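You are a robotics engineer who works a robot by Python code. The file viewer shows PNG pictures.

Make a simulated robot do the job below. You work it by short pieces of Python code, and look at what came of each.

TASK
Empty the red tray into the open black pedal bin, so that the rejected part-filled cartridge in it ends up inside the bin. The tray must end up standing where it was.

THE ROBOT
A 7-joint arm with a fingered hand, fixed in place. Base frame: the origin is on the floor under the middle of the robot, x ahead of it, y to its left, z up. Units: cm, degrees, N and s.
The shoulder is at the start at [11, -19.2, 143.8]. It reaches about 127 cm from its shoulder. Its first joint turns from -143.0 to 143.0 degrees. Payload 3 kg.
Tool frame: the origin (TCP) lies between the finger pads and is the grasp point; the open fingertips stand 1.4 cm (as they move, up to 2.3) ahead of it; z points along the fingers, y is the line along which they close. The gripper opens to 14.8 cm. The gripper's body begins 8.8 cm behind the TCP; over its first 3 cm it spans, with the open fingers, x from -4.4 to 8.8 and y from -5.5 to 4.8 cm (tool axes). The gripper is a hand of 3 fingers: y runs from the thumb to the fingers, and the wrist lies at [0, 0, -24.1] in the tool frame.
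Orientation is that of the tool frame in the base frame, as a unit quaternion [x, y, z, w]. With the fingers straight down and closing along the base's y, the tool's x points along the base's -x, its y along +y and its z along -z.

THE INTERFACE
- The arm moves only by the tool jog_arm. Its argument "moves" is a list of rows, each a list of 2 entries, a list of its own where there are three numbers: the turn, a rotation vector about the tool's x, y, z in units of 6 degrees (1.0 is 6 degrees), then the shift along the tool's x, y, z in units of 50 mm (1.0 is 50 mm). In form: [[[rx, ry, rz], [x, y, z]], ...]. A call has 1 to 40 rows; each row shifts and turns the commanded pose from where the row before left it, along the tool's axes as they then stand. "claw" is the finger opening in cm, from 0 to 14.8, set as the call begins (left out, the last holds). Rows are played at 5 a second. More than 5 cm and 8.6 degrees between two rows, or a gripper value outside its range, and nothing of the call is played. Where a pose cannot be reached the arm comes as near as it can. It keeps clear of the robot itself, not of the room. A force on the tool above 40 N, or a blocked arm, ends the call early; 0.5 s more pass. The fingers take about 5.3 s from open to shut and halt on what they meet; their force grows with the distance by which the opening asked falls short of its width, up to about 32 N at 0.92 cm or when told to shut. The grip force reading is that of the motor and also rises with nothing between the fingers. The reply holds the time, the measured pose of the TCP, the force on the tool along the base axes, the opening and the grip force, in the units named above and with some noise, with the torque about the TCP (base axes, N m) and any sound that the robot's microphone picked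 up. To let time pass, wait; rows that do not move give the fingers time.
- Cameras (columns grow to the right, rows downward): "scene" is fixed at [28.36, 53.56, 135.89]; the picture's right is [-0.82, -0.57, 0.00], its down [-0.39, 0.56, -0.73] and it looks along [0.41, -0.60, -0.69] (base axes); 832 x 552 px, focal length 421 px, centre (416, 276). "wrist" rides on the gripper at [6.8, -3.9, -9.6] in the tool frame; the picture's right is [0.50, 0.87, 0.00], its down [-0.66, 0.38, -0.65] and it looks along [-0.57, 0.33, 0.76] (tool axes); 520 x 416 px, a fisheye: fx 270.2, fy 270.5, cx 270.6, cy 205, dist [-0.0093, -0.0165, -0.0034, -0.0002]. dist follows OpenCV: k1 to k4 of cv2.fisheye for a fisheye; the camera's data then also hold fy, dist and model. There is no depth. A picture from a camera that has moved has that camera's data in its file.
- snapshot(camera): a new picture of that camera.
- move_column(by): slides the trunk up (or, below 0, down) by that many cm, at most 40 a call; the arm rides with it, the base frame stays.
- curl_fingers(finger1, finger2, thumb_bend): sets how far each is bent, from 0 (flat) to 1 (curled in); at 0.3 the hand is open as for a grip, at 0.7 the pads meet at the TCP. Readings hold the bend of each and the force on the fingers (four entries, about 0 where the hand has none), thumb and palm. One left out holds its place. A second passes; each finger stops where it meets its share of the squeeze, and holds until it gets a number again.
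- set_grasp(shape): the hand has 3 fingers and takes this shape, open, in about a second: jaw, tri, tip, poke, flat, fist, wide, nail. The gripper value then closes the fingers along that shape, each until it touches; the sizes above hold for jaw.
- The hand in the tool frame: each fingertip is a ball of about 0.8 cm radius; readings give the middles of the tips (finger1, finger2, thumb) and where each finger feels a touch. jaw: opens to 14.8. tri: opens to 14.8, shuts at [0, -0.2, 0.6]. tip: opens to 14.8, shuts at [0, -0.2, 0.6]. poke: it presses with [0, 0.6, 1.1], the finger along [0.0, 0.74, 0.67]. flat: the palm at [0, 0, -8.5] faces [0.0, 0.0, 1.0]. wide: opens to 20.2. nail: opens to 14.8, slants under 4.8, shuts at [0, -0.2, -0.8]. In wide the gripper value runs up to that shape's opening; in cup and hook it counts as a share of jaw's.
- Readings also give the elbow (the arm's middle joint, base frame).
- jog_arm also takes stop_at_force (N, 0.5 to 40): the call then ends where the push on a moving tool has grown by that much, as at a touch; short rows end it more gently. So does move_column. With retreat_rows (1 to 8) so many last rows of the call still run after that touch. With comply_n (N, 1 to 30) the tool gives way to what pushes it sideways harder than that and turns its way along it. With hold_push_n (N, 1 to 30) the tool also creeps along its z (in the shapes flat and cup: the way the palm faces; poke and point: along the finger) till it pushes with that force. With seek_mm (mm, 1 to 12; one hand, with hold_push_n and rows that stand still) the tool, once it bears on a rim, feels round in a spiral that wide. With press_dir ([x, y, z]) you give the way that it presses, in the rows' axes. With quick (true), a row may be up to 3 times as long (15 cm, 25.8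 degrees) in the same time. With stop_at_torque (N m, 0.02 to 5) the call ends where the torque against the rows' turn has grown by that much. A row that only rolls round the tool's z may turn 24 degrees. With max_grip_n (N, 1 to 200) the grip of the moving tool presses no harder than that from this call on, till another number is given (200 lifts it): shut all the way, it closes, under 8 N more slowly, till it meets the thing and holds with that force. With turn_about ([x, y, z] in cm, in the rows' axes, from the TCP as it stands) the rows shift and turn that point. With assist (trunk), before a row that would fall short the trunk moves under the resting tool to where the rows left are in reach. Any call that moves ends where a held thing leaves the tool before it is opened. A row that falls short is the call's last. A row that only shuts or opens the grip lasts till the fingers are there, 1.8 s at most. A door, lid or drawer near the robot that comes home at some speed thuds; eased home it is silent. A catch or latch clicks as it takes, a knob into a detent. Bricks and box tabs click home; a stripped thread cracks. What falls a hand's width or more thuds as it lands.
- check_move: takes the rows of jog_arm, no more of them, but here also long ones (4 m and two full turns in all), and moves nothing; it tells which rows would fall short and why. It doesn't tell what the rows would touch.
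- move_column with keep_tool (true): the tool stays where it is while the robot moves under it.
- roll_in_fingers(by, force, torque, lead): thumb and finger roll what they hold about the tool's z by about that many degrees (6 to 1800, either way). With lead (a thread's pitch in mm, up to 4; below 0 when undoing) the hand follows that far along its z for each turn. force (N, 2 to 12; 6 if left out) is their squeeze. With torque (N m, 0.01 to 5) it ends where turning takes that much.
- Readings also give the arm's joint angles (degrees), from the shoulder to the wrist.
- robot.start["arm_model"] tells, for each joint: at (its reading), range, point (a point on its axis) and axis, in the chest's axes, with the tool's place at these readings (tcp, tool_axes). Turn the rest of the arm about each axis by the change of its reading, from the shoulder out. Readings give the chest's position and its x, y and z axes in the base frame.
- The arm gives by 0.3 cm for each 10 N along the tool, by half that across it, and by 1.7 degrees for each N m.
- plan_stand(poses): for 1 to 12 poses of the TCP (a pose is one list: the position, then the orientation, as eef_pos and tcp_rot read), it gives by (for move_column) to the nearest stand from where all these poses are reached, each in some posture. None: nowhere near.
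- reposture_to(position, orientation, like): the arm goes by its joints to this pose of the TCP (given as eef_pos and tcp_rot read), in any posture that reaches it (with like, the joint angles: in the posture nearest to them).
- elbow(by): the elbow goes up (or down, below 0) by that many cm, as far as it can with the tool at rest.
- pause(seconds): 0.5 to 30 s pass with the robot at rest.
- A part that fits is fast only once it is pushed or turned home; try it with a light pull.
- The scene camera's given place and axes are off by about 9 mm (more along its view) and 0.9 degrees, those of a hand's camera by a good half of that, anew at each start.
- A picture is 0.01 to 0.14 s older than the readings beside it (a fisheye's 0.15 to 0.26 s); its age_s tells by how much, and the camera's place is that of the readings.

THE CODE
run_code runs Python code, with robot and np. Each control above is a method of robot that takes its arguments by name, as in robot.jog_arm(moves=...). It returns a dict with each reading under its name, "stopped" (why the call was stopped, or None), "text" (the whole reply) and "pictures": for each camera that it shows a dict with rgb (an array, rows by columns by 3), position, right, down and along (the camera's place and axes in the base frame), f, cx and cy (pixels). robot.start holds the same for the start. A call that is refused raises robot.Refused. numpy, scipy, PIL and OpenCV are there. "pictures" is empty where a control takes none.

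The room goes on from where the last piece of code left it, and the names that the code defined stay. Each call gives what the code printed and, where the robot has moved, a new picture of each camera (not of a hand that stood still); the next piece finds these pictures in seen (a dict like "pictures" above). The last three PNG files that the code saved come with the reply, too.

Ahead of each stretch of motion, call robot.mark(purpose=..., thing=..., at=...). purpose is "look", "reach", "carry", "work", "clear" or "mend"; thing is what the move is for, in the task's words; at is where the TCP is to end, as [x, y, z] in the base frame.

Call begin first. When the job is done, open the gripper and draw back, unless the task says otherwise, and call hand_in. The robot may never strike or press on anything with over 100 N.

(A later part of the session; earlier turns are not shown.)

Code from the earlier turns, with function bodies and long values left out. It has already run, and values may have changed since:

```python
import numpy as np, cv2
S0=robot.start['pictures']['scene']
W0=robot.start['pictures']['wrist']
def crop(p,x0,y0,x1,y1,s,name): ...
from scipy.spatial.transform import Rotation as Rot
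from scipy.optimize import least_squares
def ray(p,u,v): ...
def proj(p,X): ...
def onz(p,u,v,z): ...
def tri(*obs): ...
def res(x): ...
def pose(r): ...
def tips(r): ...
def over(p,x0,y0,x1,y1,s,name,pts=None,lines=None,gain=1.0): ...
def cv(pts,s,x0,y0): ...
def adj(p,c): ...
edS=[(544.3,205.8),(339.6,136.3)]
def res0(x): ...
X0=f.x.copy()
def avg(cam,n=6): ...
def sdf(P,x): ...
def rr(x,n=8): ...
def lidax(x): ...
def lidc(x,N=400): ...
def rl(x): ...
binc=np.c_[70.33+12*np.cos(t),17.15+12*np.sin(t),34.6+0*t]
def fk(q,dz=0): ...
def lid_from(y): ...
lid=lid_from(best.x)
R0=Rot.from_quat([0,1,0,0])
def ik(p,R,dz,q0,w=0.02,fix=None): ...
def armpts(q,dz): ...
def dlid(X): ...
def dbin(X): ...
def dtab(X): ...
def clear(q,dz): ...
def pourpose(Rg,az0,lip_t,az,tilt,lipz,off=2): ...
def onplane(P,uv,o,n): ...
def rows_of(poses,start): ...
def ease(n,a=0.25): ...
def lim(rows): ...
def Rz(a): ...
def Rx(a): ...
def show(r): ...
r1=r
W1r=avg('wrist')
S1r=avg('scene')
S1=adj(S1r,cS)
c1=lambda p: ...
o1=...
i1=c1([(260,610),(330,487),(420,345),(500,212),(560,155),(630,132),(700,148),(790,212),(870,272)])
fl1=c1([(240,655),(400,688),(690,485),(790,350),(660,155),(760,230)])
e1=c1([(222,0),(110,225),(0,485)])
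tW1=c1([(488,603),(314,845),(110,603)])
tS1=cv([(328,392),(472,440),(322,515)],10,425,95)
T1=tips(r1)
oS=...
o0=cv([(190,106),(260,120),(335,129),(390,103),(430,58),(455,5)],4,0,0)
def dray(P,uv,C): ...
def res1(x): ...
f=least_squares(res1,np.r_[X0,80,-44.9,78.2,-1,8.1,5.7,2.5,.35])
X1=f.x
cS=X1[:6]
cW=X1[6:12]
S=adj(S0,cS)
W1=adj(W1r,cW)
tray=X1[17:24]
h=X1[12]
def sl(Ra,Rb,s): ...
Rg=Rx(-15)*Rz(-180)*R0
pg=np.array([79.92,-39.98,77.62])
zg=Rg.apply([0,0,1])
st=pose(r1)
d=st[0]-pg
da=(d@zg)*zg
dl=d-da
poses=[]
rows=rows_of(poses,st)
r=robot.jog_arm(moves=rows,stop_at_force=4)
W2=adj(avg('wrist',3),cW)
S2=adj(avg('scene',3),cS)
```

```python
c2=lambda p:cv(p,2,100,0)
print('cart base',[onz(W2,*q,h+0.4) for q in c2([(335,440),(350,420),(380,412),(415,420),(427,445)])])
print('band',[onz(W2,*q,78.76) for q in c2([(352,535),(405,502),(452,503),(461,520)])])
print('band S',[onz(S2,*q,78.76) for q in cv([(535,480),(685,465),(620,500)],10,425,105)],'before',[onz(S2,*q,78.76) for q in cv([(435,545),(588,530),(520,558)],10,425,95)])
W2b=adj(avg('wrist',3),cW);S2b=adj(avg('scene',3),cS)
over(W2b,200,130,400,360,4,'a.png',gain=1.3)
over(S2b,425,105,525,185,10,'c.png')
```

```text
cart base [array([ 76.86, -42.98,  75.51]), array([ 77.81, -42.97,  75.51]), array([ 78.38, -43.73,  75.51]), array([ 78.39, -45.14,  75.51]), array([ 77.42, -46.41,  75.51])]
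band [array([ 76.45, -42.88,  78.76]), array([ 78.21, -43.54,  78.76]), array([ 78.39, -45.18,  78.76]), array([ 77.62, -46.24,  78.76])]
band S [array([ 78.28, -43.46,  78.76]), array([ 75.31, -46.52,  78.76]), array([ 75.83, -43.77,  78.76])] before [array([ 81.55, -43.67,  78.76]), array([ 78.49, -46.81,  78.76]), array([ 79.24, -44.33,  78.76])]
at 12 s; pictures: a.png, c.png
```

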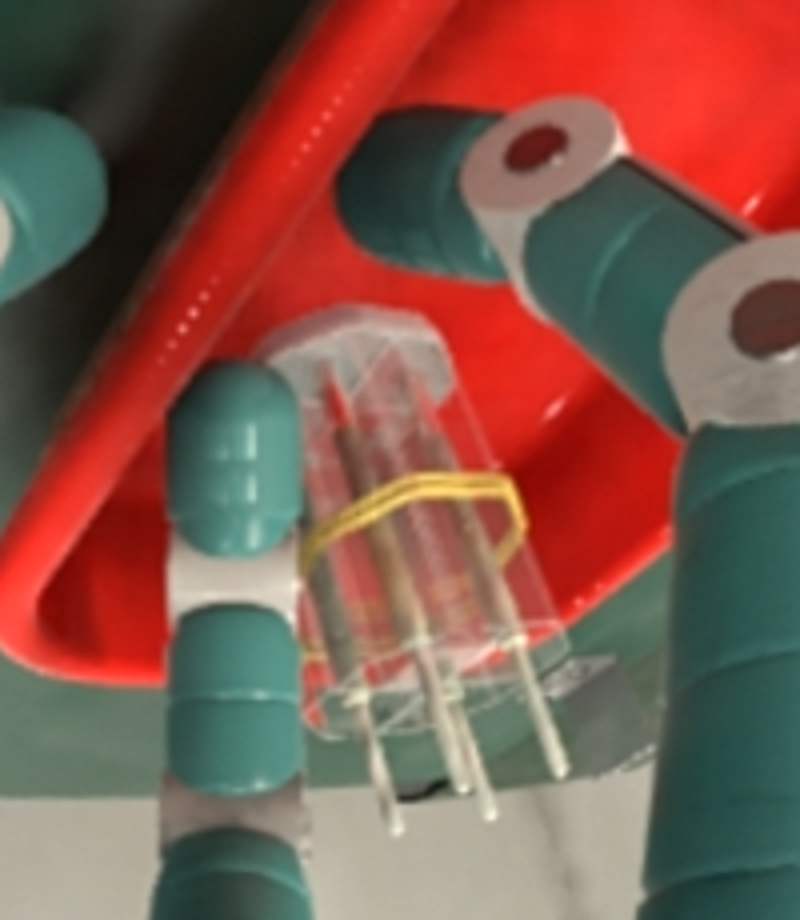

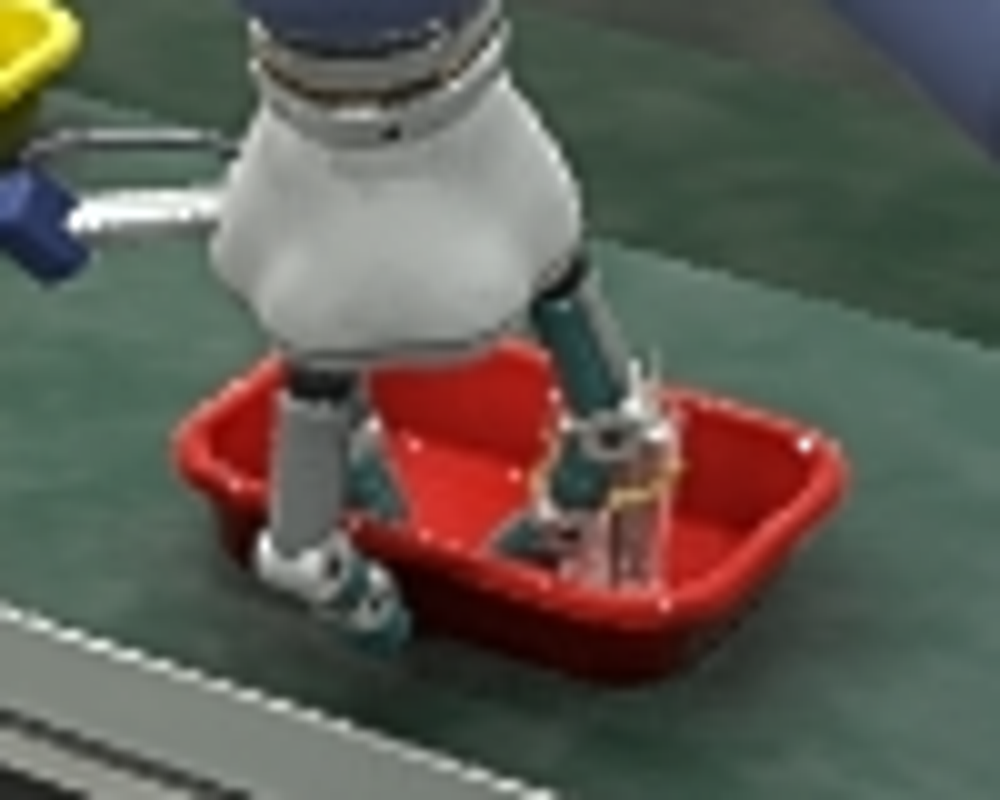

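```python
Z=[[0,0,0],[0,0,0]]
r=robot.jog_arm(moves=[Z],claw=0);show(r);r3=r
W3=adj(avg('wrist',3),cW);S3=adj(avg('scene',3),cS)
over(W3,100,0,520,416,2,'a.png',pts=tips(r),lines=[rr(tray)])
over(S3,425,105,525,185,10,'c.png',pts=tips(r),lines=[rr(tray)])
```

```text
time: 13.7
eef_pos: [79.87, -40.06, 77.73]
tcp_rot: [0.991, -0.003, 0.0, 0.132]
contact_force: [-0.1, 0.9, 0.3]
mean force: [-0.04, 0.06, 0.02]
ft_torque: [0.09, 0.01, -0.01]
width: 0.59
finger_force: 32.0
shape: jaw
bend: [0.71, 0.71, 0.68]
finger forces: [0.0, 0.1, 0.0, 0.0, 29.9, 0.1]
fingertips: [[0.62, 0.36, 0.43], [-0.37, 0.37, 0.35], [-0.05, -0.89, 0.33]]
touch: [-, -, [0.02, -0.33, 0.47]]
joint angles: [40.3, 14.0, -25.4, 14.9, -52.8, -35.0, 70.1]
elbow: [54.95, -23.56, 103.99]
joints allow a turn about the tool's z of: [100.0, -250.0]
trunk travel left (down, up): [-55.6, 33.4]
chest position: [0.35, -0.33, 135.34]
chest axes: [[1.0, 0.0, -0.002], [0.0, 1.0, 0.0017], [0.002, -0.0017, 1.0]]
at 14 s; pictures: scene, wrist, a.png, c.png
```

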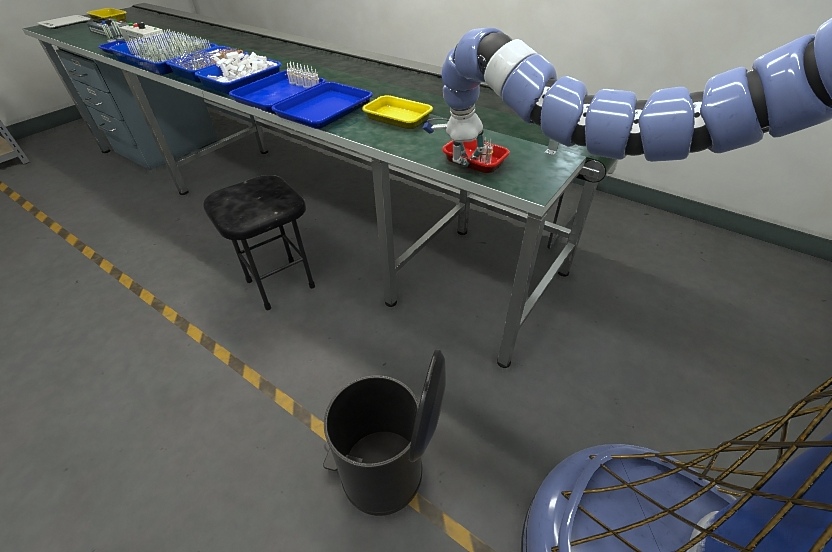

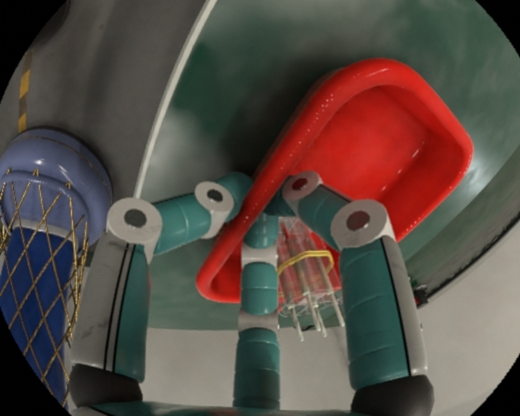

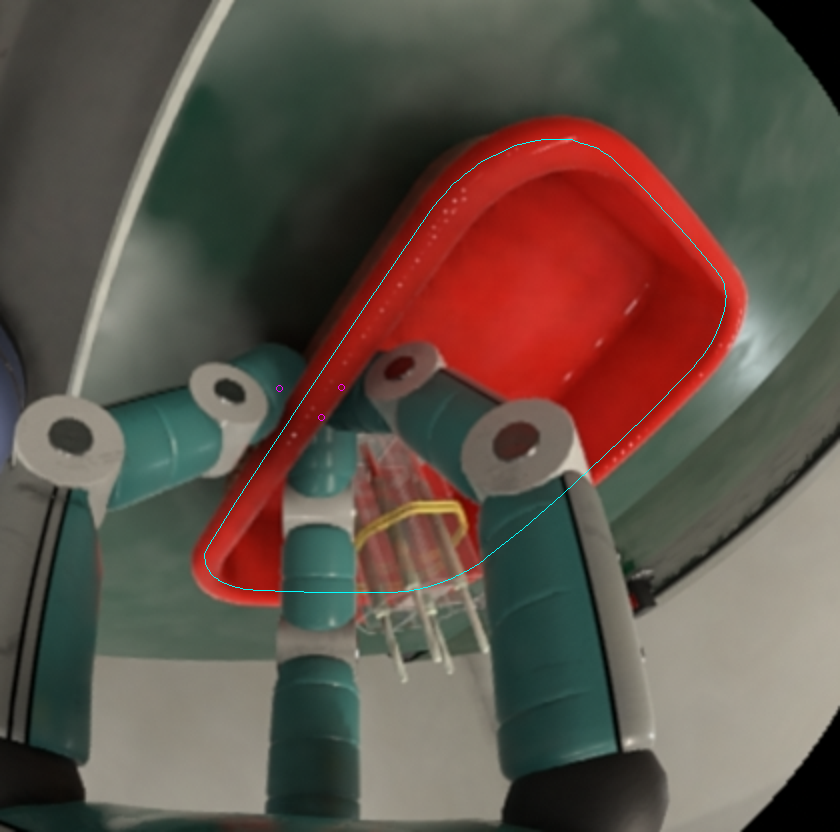

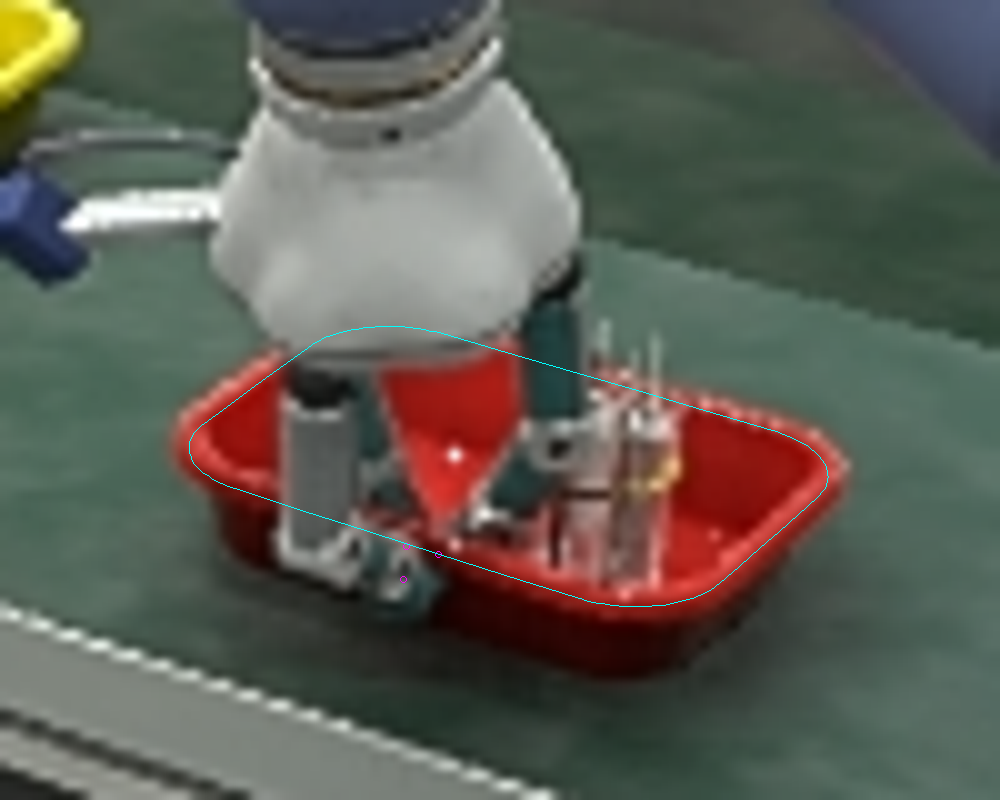

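```python
G=pose(r3)
robot.mark(purpose='carry',thing='red tray',at=[69.0,29.0,48.0])
poses=[(G[0]+np.array([0,1.5*s*s,6.5*s]),G[1]) for s in ease(8,0.35)]
r=robot.jog_arm(moves=rows_of(poses,G));show(r);r4=r
W4=adj(avg('wrist',3),cW);S4=adj(avg('scene',3),cS)
rimT=G[1].inv().apply(rr(tray)-G[0])
def rimat(r):
    p,R=pose(r) if isinstance(r,dict) else r;return p+R.apply(rimT)
over(W4,100,0,520,416,2,'a.png',pts=tips(r),lines=[rimat(r)])
over(S4,425,90,525,180,10,'c.png',pts=tips(r),lines=[rimat(r)])
lt=G[1].inv().apply(np.array([79.96,-50.6,78.7])-G[0]);print(lt)
for az in (95,100,105):
  for lz in (39,42,45):
    PP=[]
    for tilt,dl_ in ((0,7),(30,2),(60,0),(90,0),(105,0),(120,0)):
        p,R=pourpose(G[1],90,lt,az,tilt,lz+dl_);PP.append(list(map(float,np.r_[p,R.as_quat()])))
    print(az,lz,robot.plan_stand(poses=PP)['by'])
```

```text
time: 15.7
eef_pos: [79.85, -38.53, 84.12]
tcp_rot: [0.991, -0.003, 0.0, 0.132]
contact_force: [0.6, 0.1, 0.1]
ft_torque: [0.08, -0.02, 0.0]
width: 0.58
finger_force: 31.7
shape: jaw
bend: [0.71, 0.71, 0.68]
finger forces: [0.1, 0.1, 0.0, 0.1, 30.0, 0.0]
fingertips: [[0.62, 0.36, 0.43], [-0.37, 0.37, 0.35], [-0.05, -0.89, 0.33]]
touch: [-, -, [0.06, -0.4, 0.52]]
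joint angles: [39.0, 14.6, -27.8, 16.5, -57.9, -37.5, 67.0]
elbow: [55.55, -21.53, 107.67]
joints allow a turn about the tool's z of: [100.0, -240.0]
trunk travel left (down, up): [-55.6, 33.4]
chest position: [0.36, -0.32, 135.39]
chest axes: [[1.0, 0.0, -0.002], [0.0001, 1.0, 0.0016], [0.002, -0.0016, 1.0]]
[ 0.15 10.43  1.82]
95 39 -50.0
95 42 -50.0
95 45 -50.0
100 39 -50.0
100 42 -50.0
100 45 -40.0
105 39 -50.0
105 42 -40.0
105 45 -40.0
at 16 s; pictures: scene, wrist, a.png, c.png
```

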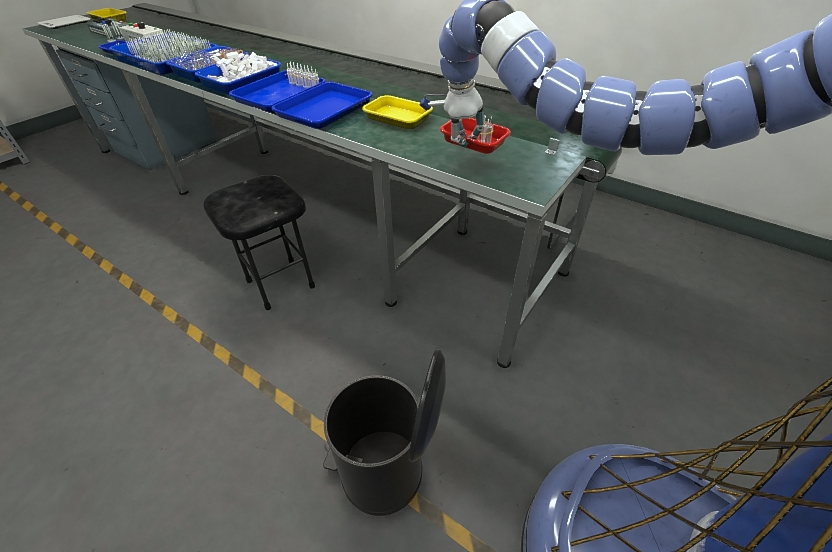

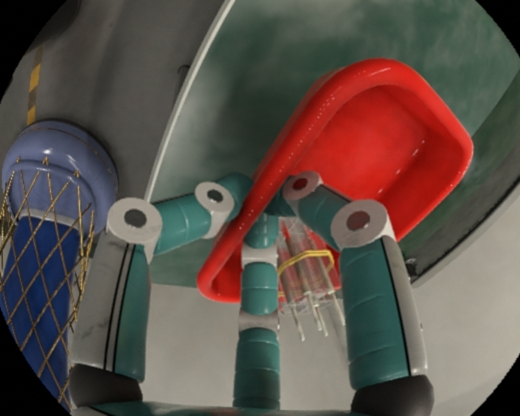

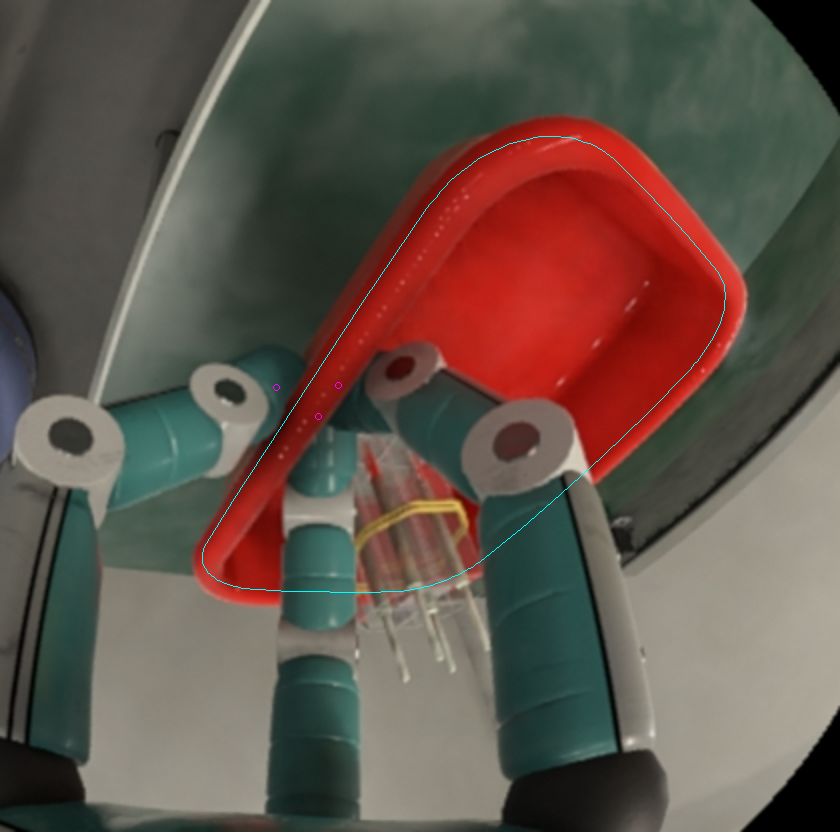

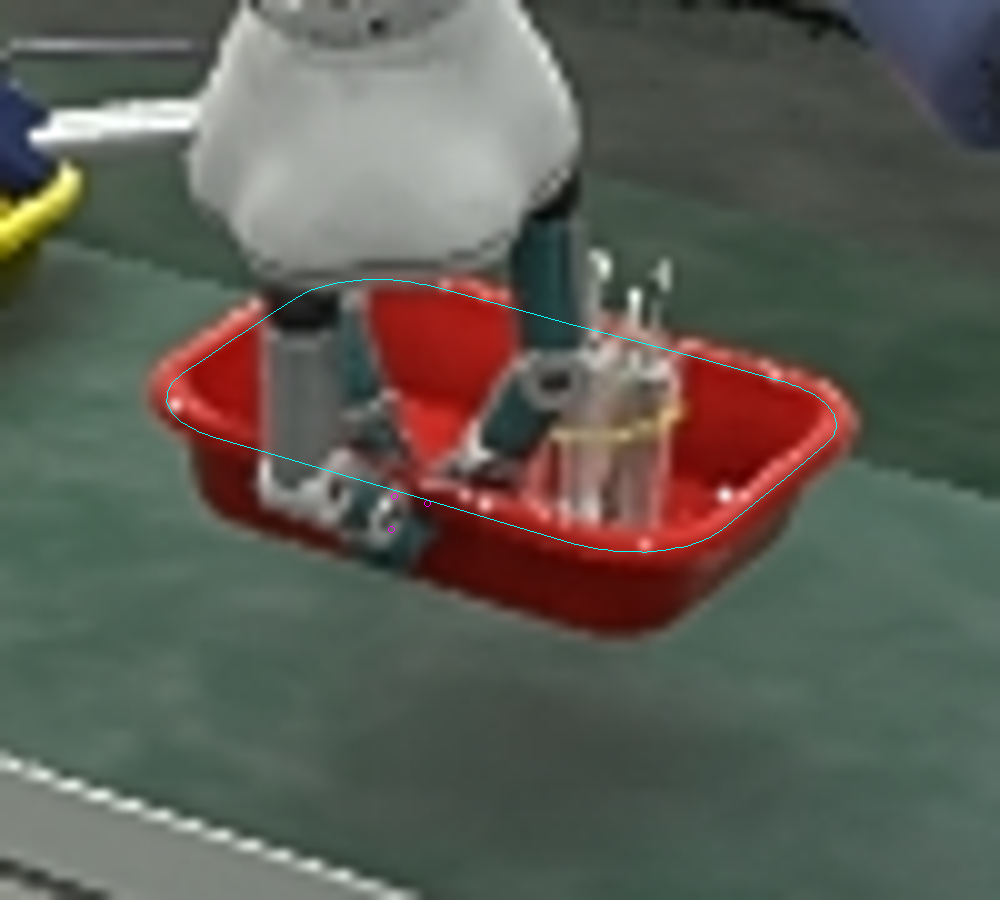

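```python
ltc=G[1].inv().apply(np.array([77.0,-50.6,78.8])-G[0])
for az in (100,105,110):
  for lz in (40,42,44):
    PP=[]
    for tilt,dl_ in ((0,3),(30,1),(60,0),(90,0),(105,0),(120,0)):
        p,R=pourpose(G[1],90,ltc,az,tilt,lz+dl_,off=3);PP.append(list(map(float,np.r_[p,R.as_quat()])))
    print(az,lz,robot.plan_stand(poses=PP)['by'],robot.plan_stand(poses=PP[1:])['by'],robot.plan_stand(poses=PP[1:-1])['by'])
st=pose(r4)
for lz in (84,86,90,95):
  for off in (0,3):
    p,R=pourpose(G[1],90,ltc,105,0,lz,off=off)
    poses=[(st[0]+(p-st[0])*s,sl(st[1],R,s)) for s in ease(32,0.3)]
    rows=rows_of(poses,st);print(p,lim(rows),robot.check_move(moves=rows)['text'])
```

```text
100 40 -50.0 -50.0 -50.0
100 42 -50.0 -50.0 -50.0
100 44 -50.0 -50.0 -50.0
105 40 -50.0 -50.0 -50.0
105 42 -50.0 -50.0 -50.0
105 44 -50.0 -50.0 -50.0
110 40 -50.0 -50.0 -50.0
110 42 -50.0 -50.0 -50.0
110 44 -50.0 -50.0 -50.0
[70.37 28.07 82.93] (np.float64(0.6691449814126417), np.float64(3.0015558144330967)) every row is in reach
fingertips at the last pose, as now bent (base frame): [[71.0, 27.7, 82.6], [70.1, 27.4, 82.6], [70.1, 28.8, 82.2]]
[69.6  30.97 82.93] (np.float64(0.6691449814126417), np.float64(3.134436106960349)) every row is in reach
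fingertips at the last pose, as now bent (base frame): [[70.2, 30.6, 82.7], [69.2, 30.4, 82.7], [69.3, 31.7, 82.3]]
[70.37 28.07 84.93] (np.float64(0.6691449814126417), np.float64(3.0013038650305752)) every row is in reach
fingertips at the last pose, as now bent (base frame): [[71.0, 27.7, 84.6], [70.1, 27.5, 84.6], [70.1, 28.8, 84.3]]
[69.6  30.97 84.93] (np.float64(0.6691449814126417), np.float64(3.1341948394614976)) every row is in reach
fingertips at the last pose, as now bent (base frame): [[70.2, 30.6, 84.6], [69.2, 30.3, 84.6], [69.3, 31.7, 84.2]]
[70.37 28.07 88.93] (np.float64(0.6691449814126417), np.float64(3.0087473457266976)) would fall short: row 19, 21 (row 19: joint 3, 6 at its end (1 is at the shoulder); short by 1.1 cm and 1.0 degrees; another posture of the arm reaches the last pose; with assist the robot looks for a place from which the rows are in reach)
fingertips at the last pose, as now bent (base frame): [[71.0, 27.7, 88.6], [70.1, 27.5, 88.6], [70.1, 28.8, 88.2]]
[69.6  30.97 88.93] (np.float64(0.6691449814126417), np.float64(3.1413234459184656)) would fall short: row 19, 21 (row 19: joint 3, 6 at its end (1 is at the shoulder); short by 3.2 cm and 1.0 degrees; another posture of the arm reaches the last pose; with assist the robot looks for a place from which the rows are in reach)
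fingertips at the last pose, as now bent (base frame): [[70.2, 30.6, 88.6], [69.2, 30.3, 88.6], [69.3, 31.7, 88.3]]
[70.37 28.07 93.93] (np.float64(0.6691449814126417), np.float64(3.0328256159660545)) would fall short: row 16, 18, 20, 21, 23, 25, 27, 30 (row 16: joint 3, 6 at its end (1 is at the shoulder); short by 3.0 cm and 1.0 degrees; another posture of the arm reaches the last pose; with assist the robot looks for a place from which the rows are in reach)
fingertips at the last pose, as now bent (base frame): [[71.0, 27.7, 93.6], [70.0, 27.5, 93.6], [70.1, 28.8, 93.3]]
[69.6  30.97 93.93] (np.float64(0.6691449814126417), np.float64(3.164393088464121)) would fall short: row 16, 18, 19, 21, 23, 25, 27, 30 (row 16: joint 3, 6 at its end (1 is at the shoulder); short by 3.2 cm and 1.0 degrees; another posture of the arm reaches the last pose; with assist the robot looks for a place from which the rows are in reach)
fingertips at the last pose, as now bent (base frame): [[70.2, 30.6, 93.6], [69.2, 30.4, 93.6], [69.3, 31.7, 93.2]]
at 16 s; pictures: scene, wrist
```

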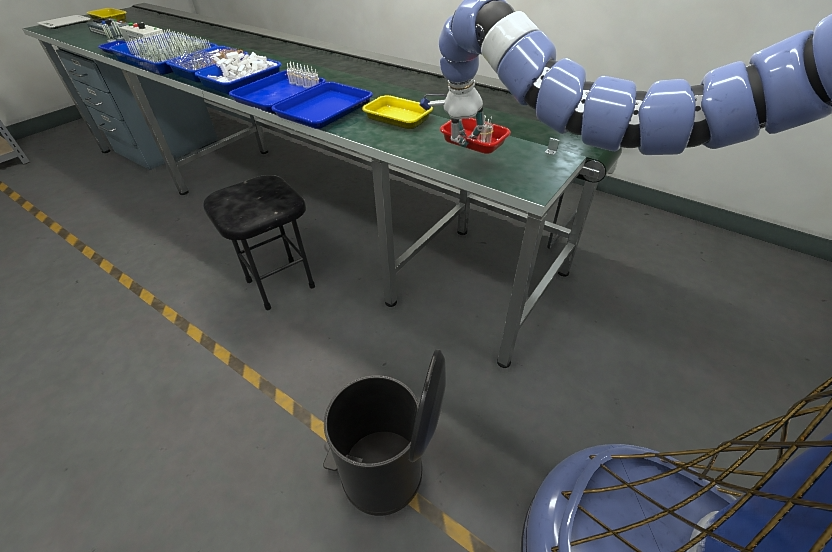

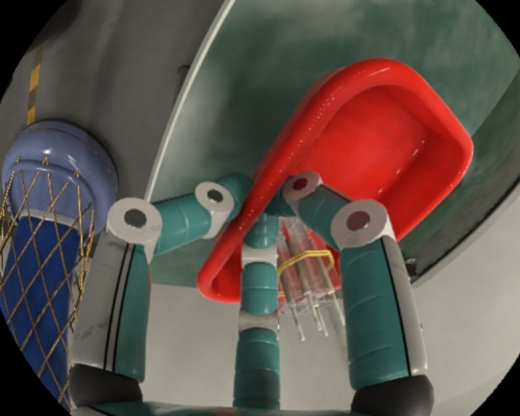

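```python
BC=np.array([70.25,17.05,34.75])
def clr_tray(pR):
    X=np.c_[rimat(pR),np.full(len(rimT),0.5)]
    bot=G[1].inv().apply(rr(np.r_[tray[:2],75.2,0,7.2,4.8,2.0])-G[0]);X=np.vstack([X,np.c_[pR[0]+pR[1].apply(bot),np.full(len(bot),0.1)]])
    return np.array([dlid(X).min(),dbin(X).min()])
for az,dz,lz in ((105,-40,44),(105,-40,47),(105,-44,42),(110,-40,44),(110,-44,42),(100,-44,42)):
    print(az,dz,lz);q=np.array(r4['joint angles'])
    p,R=pourpose(G[1],90,ltc,az,0,86,off=2)
    for s in np.linspace(0,1,10): q,e=ik(st[0]+(p-st[0])*s,sl(st[1],R,s),0,q)
    for tilt in range(0,121,10):
        pR=pourpose(G[1],90,ltc,az,tilt,lz,off=2)
        q,e=ik(*pR,dz,q)
        if tilt in(0,30,60,80,90,100,110,120):print('  ',tilt,pR[0],q,round(e,2),clear(q,dz),clr_tray(pR))
for az in (105,110):
  for tilt in (60,75,90,105,120):
    print(az,tilt,[robot.plan_stand(poses=[list(map(float,np.r_[p,R.as_quat()]))])['by'] for p,R in [pourpose(G[1],90,ltc,az,tilt,lz,off=2) for lz in (39,41,43,45,47)]])
```

```text
105 -40 44
   0 [69.78 29.91 42.93] [-37.13  22.05  -5.33   9.69 -18.43 -37.29 116.49] 0.57 [ 7.83 13.61 33.98] [7.35 5.25]
   30 [70.   29.06 48.34] [  2.68  17.46 -29.41  14.7  -21.34 -38.84 111.53] 0.0 [ 4.9  18.78 21.35] [7.45 6.51]
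   60 [70.9  25.71 52.59] [ 20.76  12.72 -33.61  16.77  -3.73 -38.96 102.3 ] 0.0 [ 4.53 21.75 18.96] [7.46 8.03]
   80 [71.76 22.51 54.19] [ 28.05  11.44 -29.48  15.43  21.58 -37.71  99.19] 0.0 [ 5.67 19.69 15.4 ] [7.43 8.85]
   90 [72.23 20.76 54.54] [ 28.5   11.97 -24.91  13.65  38.32 -36.26  96.09] 0.0 [ 7.2  17.86 12.63] [7.39 8.94]
   100 [72.71 18.97 54.57] [ 25.44  13.   -18.77  11.2   56.49 -34.96  89.35] 0.0 [ 8.81 15.79 10.02] [7.36 9.03]
   110 [73.18 17.21 54.27] [ 18.29  14.22 -11.17   7.91  75.   -34.89  78.22] 0.0 [ 9.98 13.55  8.55] [7.31 9.12]
   120 [73.63 15.53 53.66] [ -1.55  16.25   3.08   2.01  96.61 -38.4   60.5 ] 0.08 [10.03 11.19 10.45] [7.26 9.2 ]
105 -40 47
   0 [69.78 29.91 45.93] [-37.06  22.85  -5.43   9.68 -18.44 -38.24 116.04] 0.08 [ 9.63 16.51 33.96] [7.57 8.25]
   30 [70.   29.06 51.34] [  6.64  19.24 -31.24  12.56 -17.62 -37.95 116.23] 0.0 [ 8.49 21.77 19.68] [7.67 9.44]
   60 [70.9  25.71 55.59] [ 24.76  13.96 -35.77  14.77  -2.72 -37.74 105.77] 0.0 [ 7.96 24.59 17.28] [ 7.68 10.98]
   80 [71.76 22.51 57.19] [ 30.72  11.88 -31.94  14.79  19.39 -37.5  100.99] 0.0 [ 7.71 22.6  14.72] [ 7.65 11.75]
   90 [72.23 20.76 57.54] [ 31.14  12.03 -27.63  13.69  35.24 -36.52  98.43] 0.0 [ 8.41 20.81 12.46] [ 7.62 11.85]
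   100 [72.71 18.97 57.57] [ 28.89  12.75 -22.    11.81  52.63 -35.34  93.11] 0.0 [ 9.46 18.78 10.1 ] [ 7.58 11.94]
   110 [73.18 17.21 57.27] [ 23.53  13.7  -15.34   9.16  70.28 -34.9   84.02] 0.0 [10.39 16.55  8.38] [ 7.53 12.03]
   120 [73.63 15.53 56.66] [ 13.97  14.81  -7.27   5.55  87.72 -36.23  71.64] 0.0 [10.43 14.14  8.25] [ 7.48 12.11]
105 -44 42
   0 [69.78 29.91 40.93] [-37.09  22.58  -5.39   9.68 -18.43 -37.93 116.19] 0.23 [ 5.42 11.61 33.71] [7.2  3.25]
   30 [70.   29.06 46.34] [  6.51  19.05 -31.    12.34 -17.73 -37.51 116.02] 0.0 [ 3.98 16.8  19.78] [7.3  4.58]
   60 [70.9  25.71 50.59] [ 24.96  13.82 -35.56  14.42  -2.73 -37.26 105.12] 0.0 [ 4.09 19.87 17.22] [7.32 6.09]
   80 [71.76 22.51 52.19] [ 30.68  11.83 -31.52  14.49  19.64 -37.15  99.98] 0.0 [ 4.85 17.77 14.62] [7.28 6.95]
   90 [72.23 20.76 52.54] [ 30.76  12.05 -27.    13.42  35.83 -36.25  97.27] 0.0 [ 6.2  15.9  12.34] [7.25 7.04]
   100 [72.71 18.97 52.57] [ 28.06  12.85 -21.11  11.5   53.61 -35.15  91.66] 0.0 [ 7.86 13.81  9.99] [7.21 7.13]
   110 [73.18 17.21 52.27] [ 22.07  13.87 -14.12   8.74  71.63 -34.86  82.1 ] 0.0 [ 9.32 11.55  8.37] [7.16 7.21]
   120 [73.63 15.53 51.66] [ 10.94  15.12  -5.16   4.78  89.69 -36.59  68.85] 0.0 [9.93 9.15 8.57] [7.11 7.29]
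110 -40 44
   0 [68.66 29.82 42.93] [-27.99  21.17 -13.33  10.29 -26.56 -37.85 113.93] 0.0 [ 7.11 13.56 31.03] [6.91 5.25]
   30 [68.96 28.99 48.34] [  4.2   17.33 -30.68  14.18 -22.15 -38.79 107.54] 0.0 [ 5.33 18.78 21.02] [7.02 6.51]
   60 [70.14 25.73 52.59] [ 20.68  13.88 -32.14  15.55   1.9  -38.95 101.03] 0.0 [ 5.25 21.75 17.92] [7.11 8.03]
   80 [71.28 22.62 54.19] [ 24.65  13.71 -25.57  13.93  31.26 -37.45  98.28] 0.0 [ 6.93 19.69 13.82] [7.14 8.85]
   90 [71.9  20.92 54.54] [ 22.86  14.45 -19.99  11.96  48.38 -36.16  93.61] 0.0 [ 8.58 17.86 11.42] [7.15 8.94]
   100 [72.53 19.18 54.57] [ 17.51  15.44 -12.94   9.15  65.83 -35.51  84.72] 0.0 [10.04 15.79  9.85] [7.16 9.03]
   110 [73.15 17.47 54.27] [  4.7   16.9   -2.14   4.63  84.4  -36.93  70.05] 0.01 [10.84 13.55 10.35] [7.15 9.12]
   120 [73.75 15.83 53.66] [ -1.45  16.55   2.81   2.2   94.66 -39.    62.45] 1.6 [ 9.86 11.89 10.66] [7.14 9.2 ]
110 -44 42
   0 [68.66 29.82 40.93] [-24.8   21.37 -15.97  10.48 -28.8  -38.62 114.08] 0.0 [ 4.45 11.6  29.78] [6.76 3.25]
   30 [68.96 28.99 46.34] [  5.75  18.09 -31.61  13.63 -20.94 -38.9  109.39] 0.0 [ 3.07 16.8  20.33] [6.87 4.58]
   60 [70.14 25.73 50.59] [ 21.94  14.47 -33.12  15.15   2.34 -38.93 102.82] 0.0 [ 3.46 19.87 17.35] [6.96 6.09]
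   80 [71.28 22.62 52.19] [ 25.87  13.92 -26.9   14.03  30.38 -37.72 100.04] 0.0 [ 5.4  17.77 13.63] [7.   6.95]
   90 [71.9  20.92 52.54] [ 24.58  14.47 -21.69  12.31  46.88 -36.48  95.95] 0.0 [ 7.25 15.9  11.34] [7.01 7.04]
   100 [72.53 19.18 52.57] [ 20.3   15.27 -15.29   9.83  63.63 -35.69  88.16] 0.0 [ 8.96 13.81  9.64] [7.01 7.13]
   110 [73.15 17.47 52.27] [ 11.63  16.28  -7.07   6.31  80.45 -36.36  76.3 ] 0.0 [10.04 11.55  9.25] [7.01 7.21]
   120 [73.75 15.83 51.66] [ -0.28  16.96   1.92   2.29  94.43 -39.    64.07] 0.86 [ 9.78  9.53 10.59] [7.   7.29]
100 -44 42
   0 [70.9  29.9  40.93] [-36.27  22.64  -5.34   9.72 -17.68 -37.96 120.36] 1.2 [ 5.17 11.67 33.49] [7.63 3.25]
   30 [71.05 29.03 46.34] [  3.37  18.37 -29.48  14.37 -19.8  -38.77 117.6 ] 0.0 [ 2.47 16.8  20.83] [7.71 4.58]
   60 [71.65 25.62 50.59] [ 21.49  12.15 -35.99  17.68  -9.58 -39.   104.83] 0.0 [ 1.94 19.87 19.58] [7.68 6.09]
   80 [72.23 22.36 52.19] [ 31.     9.2  -34.48  17.06   9.53 -38.34  99.65] 0.0 [ 2.93 17.77 17.52] [7.6  6.95]
   90 [72.54 20.57 52.54] [ 34.03   8.94 -31.33  15.64  24.12 -37.2   97.72] 0.0 [ 4.33 15.9  15.17] [7.53 7.04]
   100 [72.86 18.75 52.57] [ 34.09   9.75 -26.32  13.53  41.93 -35.54  93.95] 0.0 [ 6.27 13.81 12.09] [7.44 7.13]
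   110 [73.18 16.96 52.27] [ 30.16  11.12 -19.84  10.85  61.42 -34.28  86.18] 0.0 [ 8.08 11.55  9.29] [7.36 7.21]
   120 [73.48 15.24 51.66] [ 22.28  12.52 -12.38   7.5   80.78 -34.6   74.43] 0.0 [8.83 9.15 7.7 ] [7.12 7.29]
105 60 [-40.0, -40.0, -40.0, -30.0, -30.0]
105 75 [-40.0, -40.0, -40.0, -40.0, -30.0]
105 90 [-50.0, -50.0, -40.0, -40.0, -40.0]
105 105 [-50.0, -50.0, -50.0, -50.0, -50.0]
105 120 [-50.0, -50.0, -50.0, -50.0, -50.0]
110 60 [-40.0, -40.0, -40.0, -40.0, -30.0]
110 75 [-50.0, -40.0, -40.0, -40.0, -40.0]
110 90 [-50.0, -50.0, -50.0, -40.0, -40.0]
110 105 [-50.0, -50.0, -50.0, -50.0, -50.0]
110 120 [-50.0, -50.0, -50.0, -50.0, -50.0]
at 16 s; pictures: scene, wrist
```

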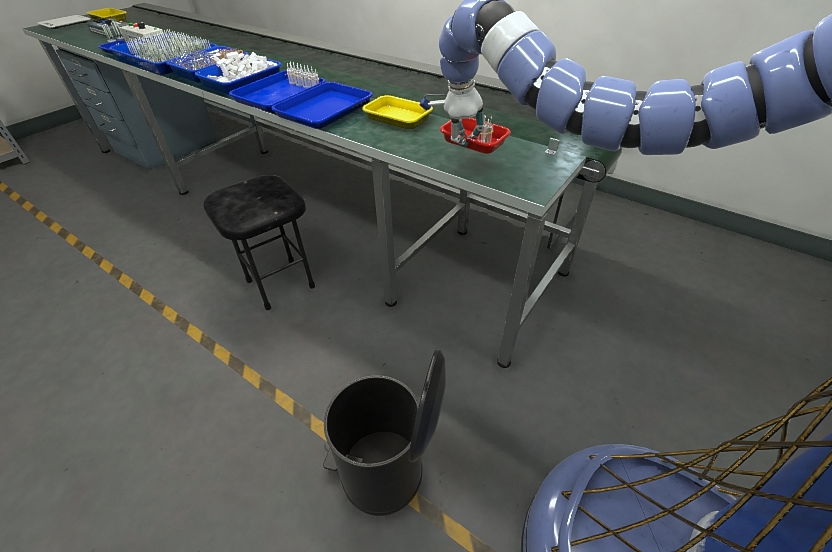

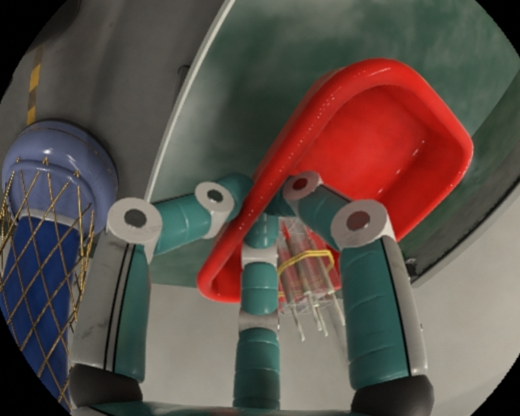

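```python
AZ=105
st=pose(r4);p,R=pourpose(G[1],90,ltc,AZ,0,86,off=-2.5)
poses=[(st[0]+(p-st[0])*s+np.array([3.5,0.5,0])*4*s*(1-s),sl(st[1],R,s)) for s in ease(30,0.3)]
rows=rows_of(poses,st);c=robot.check_move(moves=rows)['text'];print(p,lim(rows),c)
if c.startswith('every row'):
    robot.mark(purpose='carry',thing='red tray',at=[float(p[0]),float(p[1]),float(p[2]-40)])
    r=robot.jog_arm(moves=rows);show(r);r5=r
    q=np.array(r['joint angles']);print([clear(q,dz) for dz in (-30,-35,-40)],fk(q)[0])
    W5=adj(avg('wrist',3),cW);S5=adj(avg('scene',3),cS)
    over(W5,0,0,520,416,2,'a.png',lines=[rimat(r),binc,lidc(lid)],gain=1.3)
```

```text
[70.94 25.56 84.93] (np.float64(0.7142857142857157), np.float64(3.1028836103286745)) every row is in reach
fingertips at the last pose, as now bent (base frame): [[71.6, 25.2, 84.6], [70.6, 24.9, 84.6], [70.7, 26.2, 84.3]]
time: 22.8
eef_pos: [70.8, 25.64, 84.76]
tcp_rot: [0.983, 0.126, 0.016, 0.13]
contact_force: [0.1, 0.2, -1.4]
ft_torque: [0.01, -0.02, 0.01]
width: 0.58
finger_force: 32.1
shape: jaw
bend: [0.71, 0.71, 0.68]
finger forces: [0.0, 0.0, 0.0, 0.0, 29.8, 0.0]
fingertips: [[0.62, 0.36, 0.43], [-0.37, 0.37, 0.35], [-0.05, -0.89, 0.33]]
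touch: [-, -, [-0.03, -0.38, 0.51]]
joint angles: [-4.8, 28.8, -25.6, -0.6, -14.1, -31.8, 131.6]
elbow: [54.04, 12.46, 121.03]
joints allow a turn about the tool's z of: [50.0, -300.0]
trunk travel left (down, up): [-55.6, 33.4]
chest position: [0.18, 0.09, 135.21]
chest axes: [[1.0, 0.0, -0.002], [0.0, 1.0, 0.0], [0.002, 0.0, 1.0]]
[array([13.76, 31.96, 25.72]), array([10.72, 27.  , 23.56]), array([ 8.63, 22.06, 22.1 ])] [[ 11.08 -19.31 143.85]
 [ 19.9  -18.58 122.51]
 [ 34.69 -13.93 121.56]
 [ 51.93  10.87 129.02]
 [ 56.34  17.47 128.38]
 [ 65.9   27.2  114.65]
 [ 66.29  25.68 108.85]
 [ 67.48  21.13  91.41]]
at 23 s; pictures: scene, wrist, a.png
```

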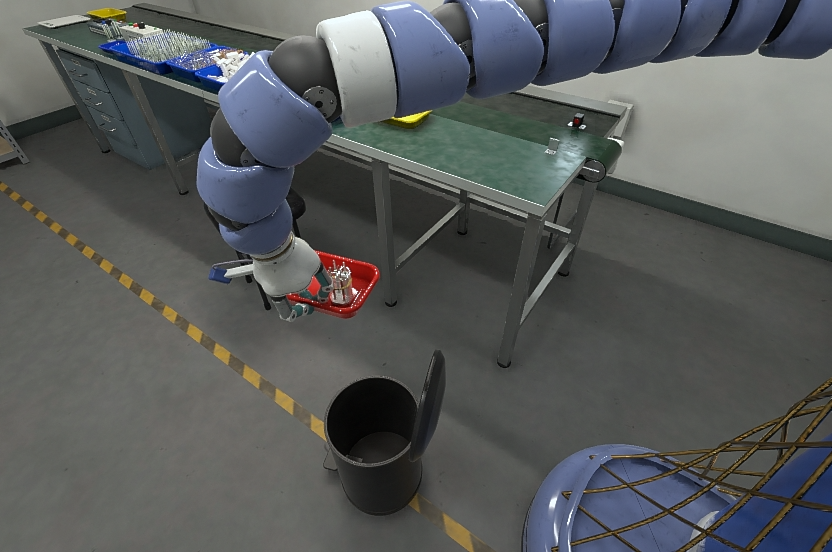

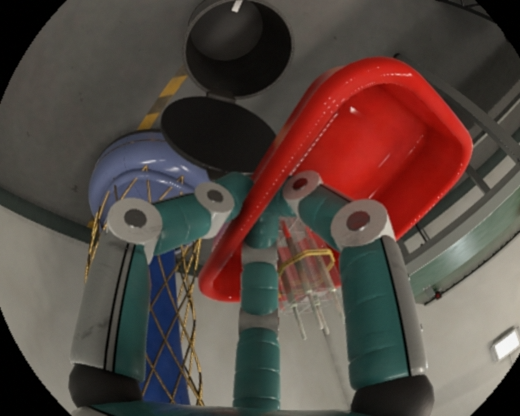

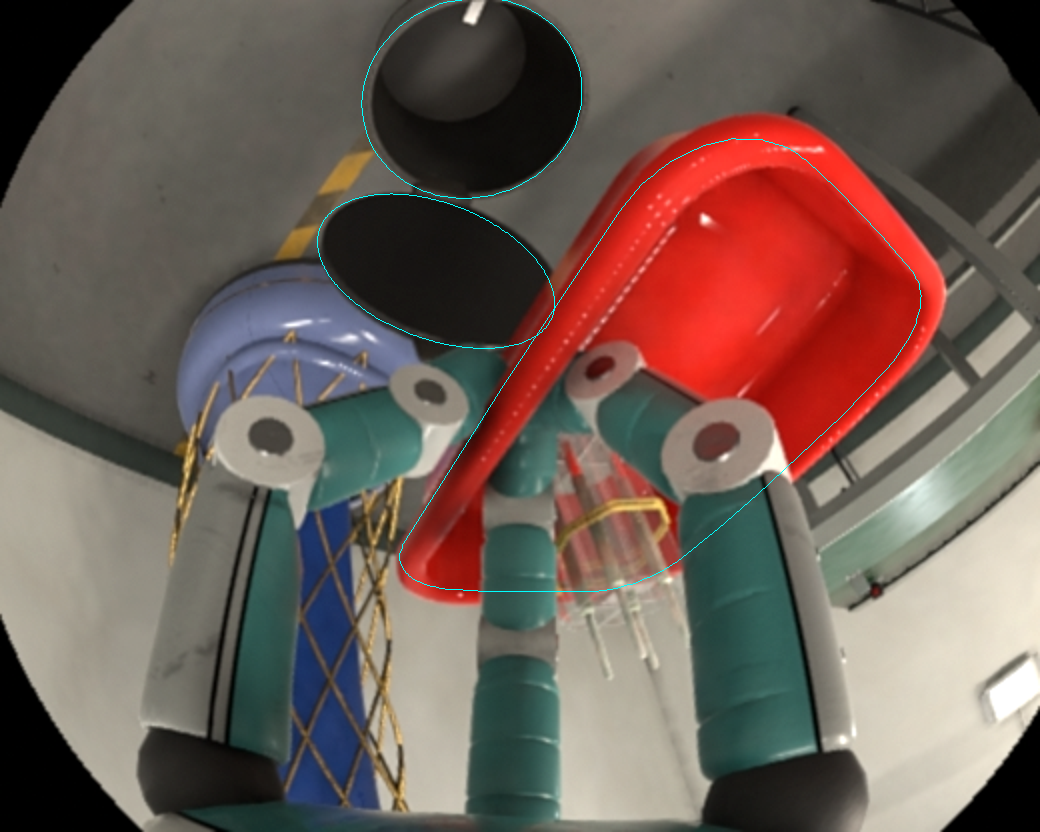

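```python
def rz(a):c,s=np.cos(np.radians(a)),np.sin(np.radians(a));return np.array([[c,-s,0],[s,c,0],[0,0,1]])
def ry(a):c,s=np.cos(np.radians(a)),np.sin(np.radians(a));return np.array([[c,0,s],[0,1,0],[-s,0,c]])
def rx(a):c,s=np.cos(np.radians(a)),np.sin(np.radians(a));return np.array([[1,0,0],[0,c,-s],[0,s,c]])
def fk(q,dz=0):
    p=np.array([11.05,-19.2,143.8+dz]);R=rz(-q[0]);P=[p]
    for l,M in [(8.4,ry(-q[1])),(8,ry(-q[1])),(8,ry(-q[1])),(7.95,rx(-q[2])),(7.95,rx(-q[2]))]+[(7.95,ry(-q[3]))]*4+[(7.95,rz(-q[4])),(6.8,ry(-q[5])),(7.96,ry(-q[5])),(7.96,ry(-q[5])),(6,rz(-q[6])),(18.07,np.eye(3))]:
        p=p-l*R[:,2];P.append(p);R=R@M
    return np.array(P),None,R@TOFF
TOFF=np.eye(3);TOFF=fk(robot.start['joint angles'])[2].T@R0.as_matrix()
for r_ in (robot.start,r1,r3,r5):
    P,_,Rt=fk(r_['joint angles']);print(P[-1]-r_['eef_pos'],P[9]-r_['elbow'],np.degrees((Rot.from_matrix(Rt).inv()*pose(r_)[1]).magnitude()))
def armpts(q,dz):
    P,_,Rt=fk(q,dz);Q=np.c_[P[:-1],[7.5]*5+[7]*5+[6.5,6.5,6,5.5,5]]
    L=np.vstack([np.linspace(Q[i],Q[i+1],4) for i in range(len(Q)-1)])
    H=np.array([[0,0,-14,4.3],[0,0,-10.5,4.8],[7.5,-4.3,-10.5,2.5]]);H[:,:3]=H[:,:3]@Rt.T+P[-1]
    return np.vstack([L,H])
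q=np.array(r5['joint angles']);print([clear(q,dz) for dz in (-30,-35,-40,-44)])
offf=lambda t:np.interp(t,[0,30,55,90,130],[-2.5,1,2.5,2,1.5])
for dz,lz in ((-40,44),(-40,46),(-45,41),(-45,43)):
    print(dz,lz);q=np.array(r5['joint angles'])
    for tilt in range(0,126,5):
        pR=pourpose(G[1],90,ltc,AZ,tilt,np.interp(tilt,[0,40],[86+dz,lz]),off=offf(tilt))
        q,e=ik(*pR,dz,q)
        if tilt in(0,30,60,80,90,100,110,120):print('  ',tilt,pR[0],q,round(e,2),clear(q,dz),clr_tray(pR))
```

```text
[-0.19  0.07  0.17] [ 0.17 -0.01 -0.25] 0.0
[-0.07  0.09  0.2 ] [ 0.24 -0.19  0.01] 0.18007053859545052
[-0.01  0.15  0.08] [ 0.15  0.11 -0.14] 0.24191983214385437
[ 0.1  -0.22  0.3 ] [0.04 0.27 0.37] 0.07400817021987642
[array([14.72, 25.37, 26.27]), array([13.13, 20.37, 23.86]), array([12.33, 15.38, 22.11]), array([10.66, 11.38, 21.28])]
-40 44
   0 [70.94 25.56 44.93] [ -5.35  28.59 -25.29  -0.39 -14.71 -31.93 131.37] 0.0 [12.4  15.23 22.26] [7.1  7.25]
   30 [70.26 28.09 48.84] [ 20.88  26.6  -35.28   1.86   2.68 -28.59 124.11] 0.0 [12.49 19.4  15.79] [7.39 7.1 ]
   60 [70.79 26.12 52.59] [ 31.09  15.19 -35.72  10.39   1.63 -33.73 104.64] 0.0 [10.17 21.7  19.48] [7.5  7.99]
   80 [71.72 22.65 54.19] [ 36.2   13.94 -31.56  10.09  23.57 -33.7   96.46] 0.0 [11.16 19.73 14.99] [7.44 8.83]
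   90 [72.23 20.76 54.54] [ 35.99  14.35 -27.76   9.06  38.08 -33.32  91.91] 0.0 [10.97 17.86 12.04] [7.39 8.94]
   100 [72.74 18.85 54.57] [ 33.57  15.35 -23.17   7.25  53.85 -32.94  85.53] 0.0 [10.64 15.78  9.2 ] [7.34 9.04]
   110 [73.24 16.97 54.27] [ 27.3   16.72 -17.18   4.94  70.64 -33.35  77.22] 0.0 [10.35 13.54  7.16] [7.29 9.14]
   120 [73.73 15.17 53.66] [ 14.63  18.64  -8.42   1.47  88.29 -35.36  66.42] 0.0 [10.1  11.17  6.58] [7.23 9.22]
-40 46
   0 [70.94 25.56 44.93] [ -5.35  28.59 -25.29  -0.39 -14.71 -31.93 131.37] 0.0 [12.4  15.23 22.26] [7.1  7.25]
   30 [70.26 28.09 50.34] [ 21.32  27.24 -35.63   1.92   4.36 -28.89 124.67] 0.0 [12.74 20.88 15.7 ] [7.5  8.55]
   60 [70.79 26.12 54.59] [ 29.86  15.33 -35.76  11.33   1.75 -34.75 105.93] 0.0 [10.72 23.6  19.87] [7.65 9.96]
   80 [71.72 22.65 56.19] [ 35.57  13.91 -31.93  10.96  23.32 -34.49  98.57] 0.0 [11.47 21.66 15.42] [ 7.59 10.77]
   90 [72.23 20.76 56.54] [ 36.12  14.17 -28.48   9.85  37.32 -33.94  94.37] 0.0 [11.2  19.82 12.42] [ 7.54 10.87]
   100 [72.74 18.85 56.57] [ 34.45  14.98 -24.21   8.14  52.55 -33.43  88.56] 0.0 [10.88 17.77  9.6 ] [ 7.49 10.97]
   110 [73.24 16.97 56.27] [ 29.65  16.22 -18.9    5.87  68.68 -33.5   80.74] 0.0 [10.59 15.54  7.43] [ 7.43 11.07]
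   120 [73.73 15.17 55.66] [ 19.98  17.9  -11.72   2.77  85.5  -34.89  70.82] 0.0 [10.32 13.04  6.34] [ 7.37 11.15]
-45 41
   0 [70.94 25.56 39.93] [ -5.35  28.59 -25.29  -0.39 -14.71 -31.93 131.37] 0.0 [ 9.39 10.24 21.35] [6.73 2.25]
   30 [70.26 28.09 45.34] [ 21.31  27.12 -35.63   2.02   4.04 -28.99 124.64] 0.0 [11.64 15.94 14.92] [7.14 3.78]
   60 [70.79 26.12 49.59] [ 29.86  15.33 -35.76  11.33   1.75 -34.75 105.93] 0.0 [ 6.98 18.89 19.87] [7.28 5.06]
   80 [71.72 22.65 51.19] [ 35.57  13.91 -31.93  10.95  23.32 -34.48  98.57] 0.0 [ 8.76 16.85 15.42] [7.22 5.99]
   90 [72.23 20.76 51.54] [ 36.13  14.17 -28.49   9.85  37.32 -33.94  94.37] 0.0 [10.24 14.92 12.42] [7.17 6.1 ]
   100 [72.74 18.85 51.57] [ 34.46  14.98 -24.21   8.14  52.55 -33.43  88.55] 0.0 [10.41 12.8   9.6 ] [7.12 6.2 ]
   110 [73.24 16.97 51.27] [ 29.66  16.22 -18.91   5.86  68.67 -33.5   80.73] 0.0 [10.09 10.54  7.43] [7.07 6.29]
   120 [73.73 15.17 50.66] [ 19.99  17.9  -11.72   2.77  85.5  -34.89  70.82] 0.0 [9.85 8.18 6.34] [7.   6.37]
-45 43
   0 [70.94 25.56 39.93] [ -5.35  28.59 -25.29  -0.39 -14.71 -31.93 131.37] 0.0 [ 9.39 10.24 21.35] [6.73 2.25]
   30 [70.26 28.09 46.84] [ 21.67  27.68 -35.91   2.17   5.55 -29.36 125.18] 0.0 [12.28 17.42 14.72] [7.25 5.19]
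   60 [70.79 26.12 51.59] [ 28.92  15.65 -35.79  12.04   2.37 -35.57 107.39] 0.0 [ 7.58 20.76 19.92] [7.43 7.  ]
   80 [71.72 22.65 53.19] [ 34.87  14.   -32.21  11.72  23.47 -35.17 100.68] 0.0 [ 9.06 18.76 15.73] [7.37 7.88]
   90 [72.23 20.76 53.54] [ 36.14  14.11 -29.13  10.54  36.89 -34.48  96.73] 0.0 [10.46 16.88 12.73] [7.32 7.98]
   100 [72.74 18.85 53.57] [ 35.58  14.79 -25.39   8.74  51.36 -33.76  91.13] 0.0 [10.56 14.79  9.87] [7.27 8.08]
   110 [73.24 16.97 53.27] [ 31.8   15.85 -20.55   6.59  66.89 -33.64  83.82] 0.0 [10.25 12.54  7.65] [7.21 8.18]
   120 [73.73 15.17 52.66] [ 24.06  17.32 -14.33   3.79  83.09 -34.6   74.64] 0.0 [10.01 10.17  6.34] [7.15 8.27]
at 23 s; pictures: none, as the robot has not moved
```

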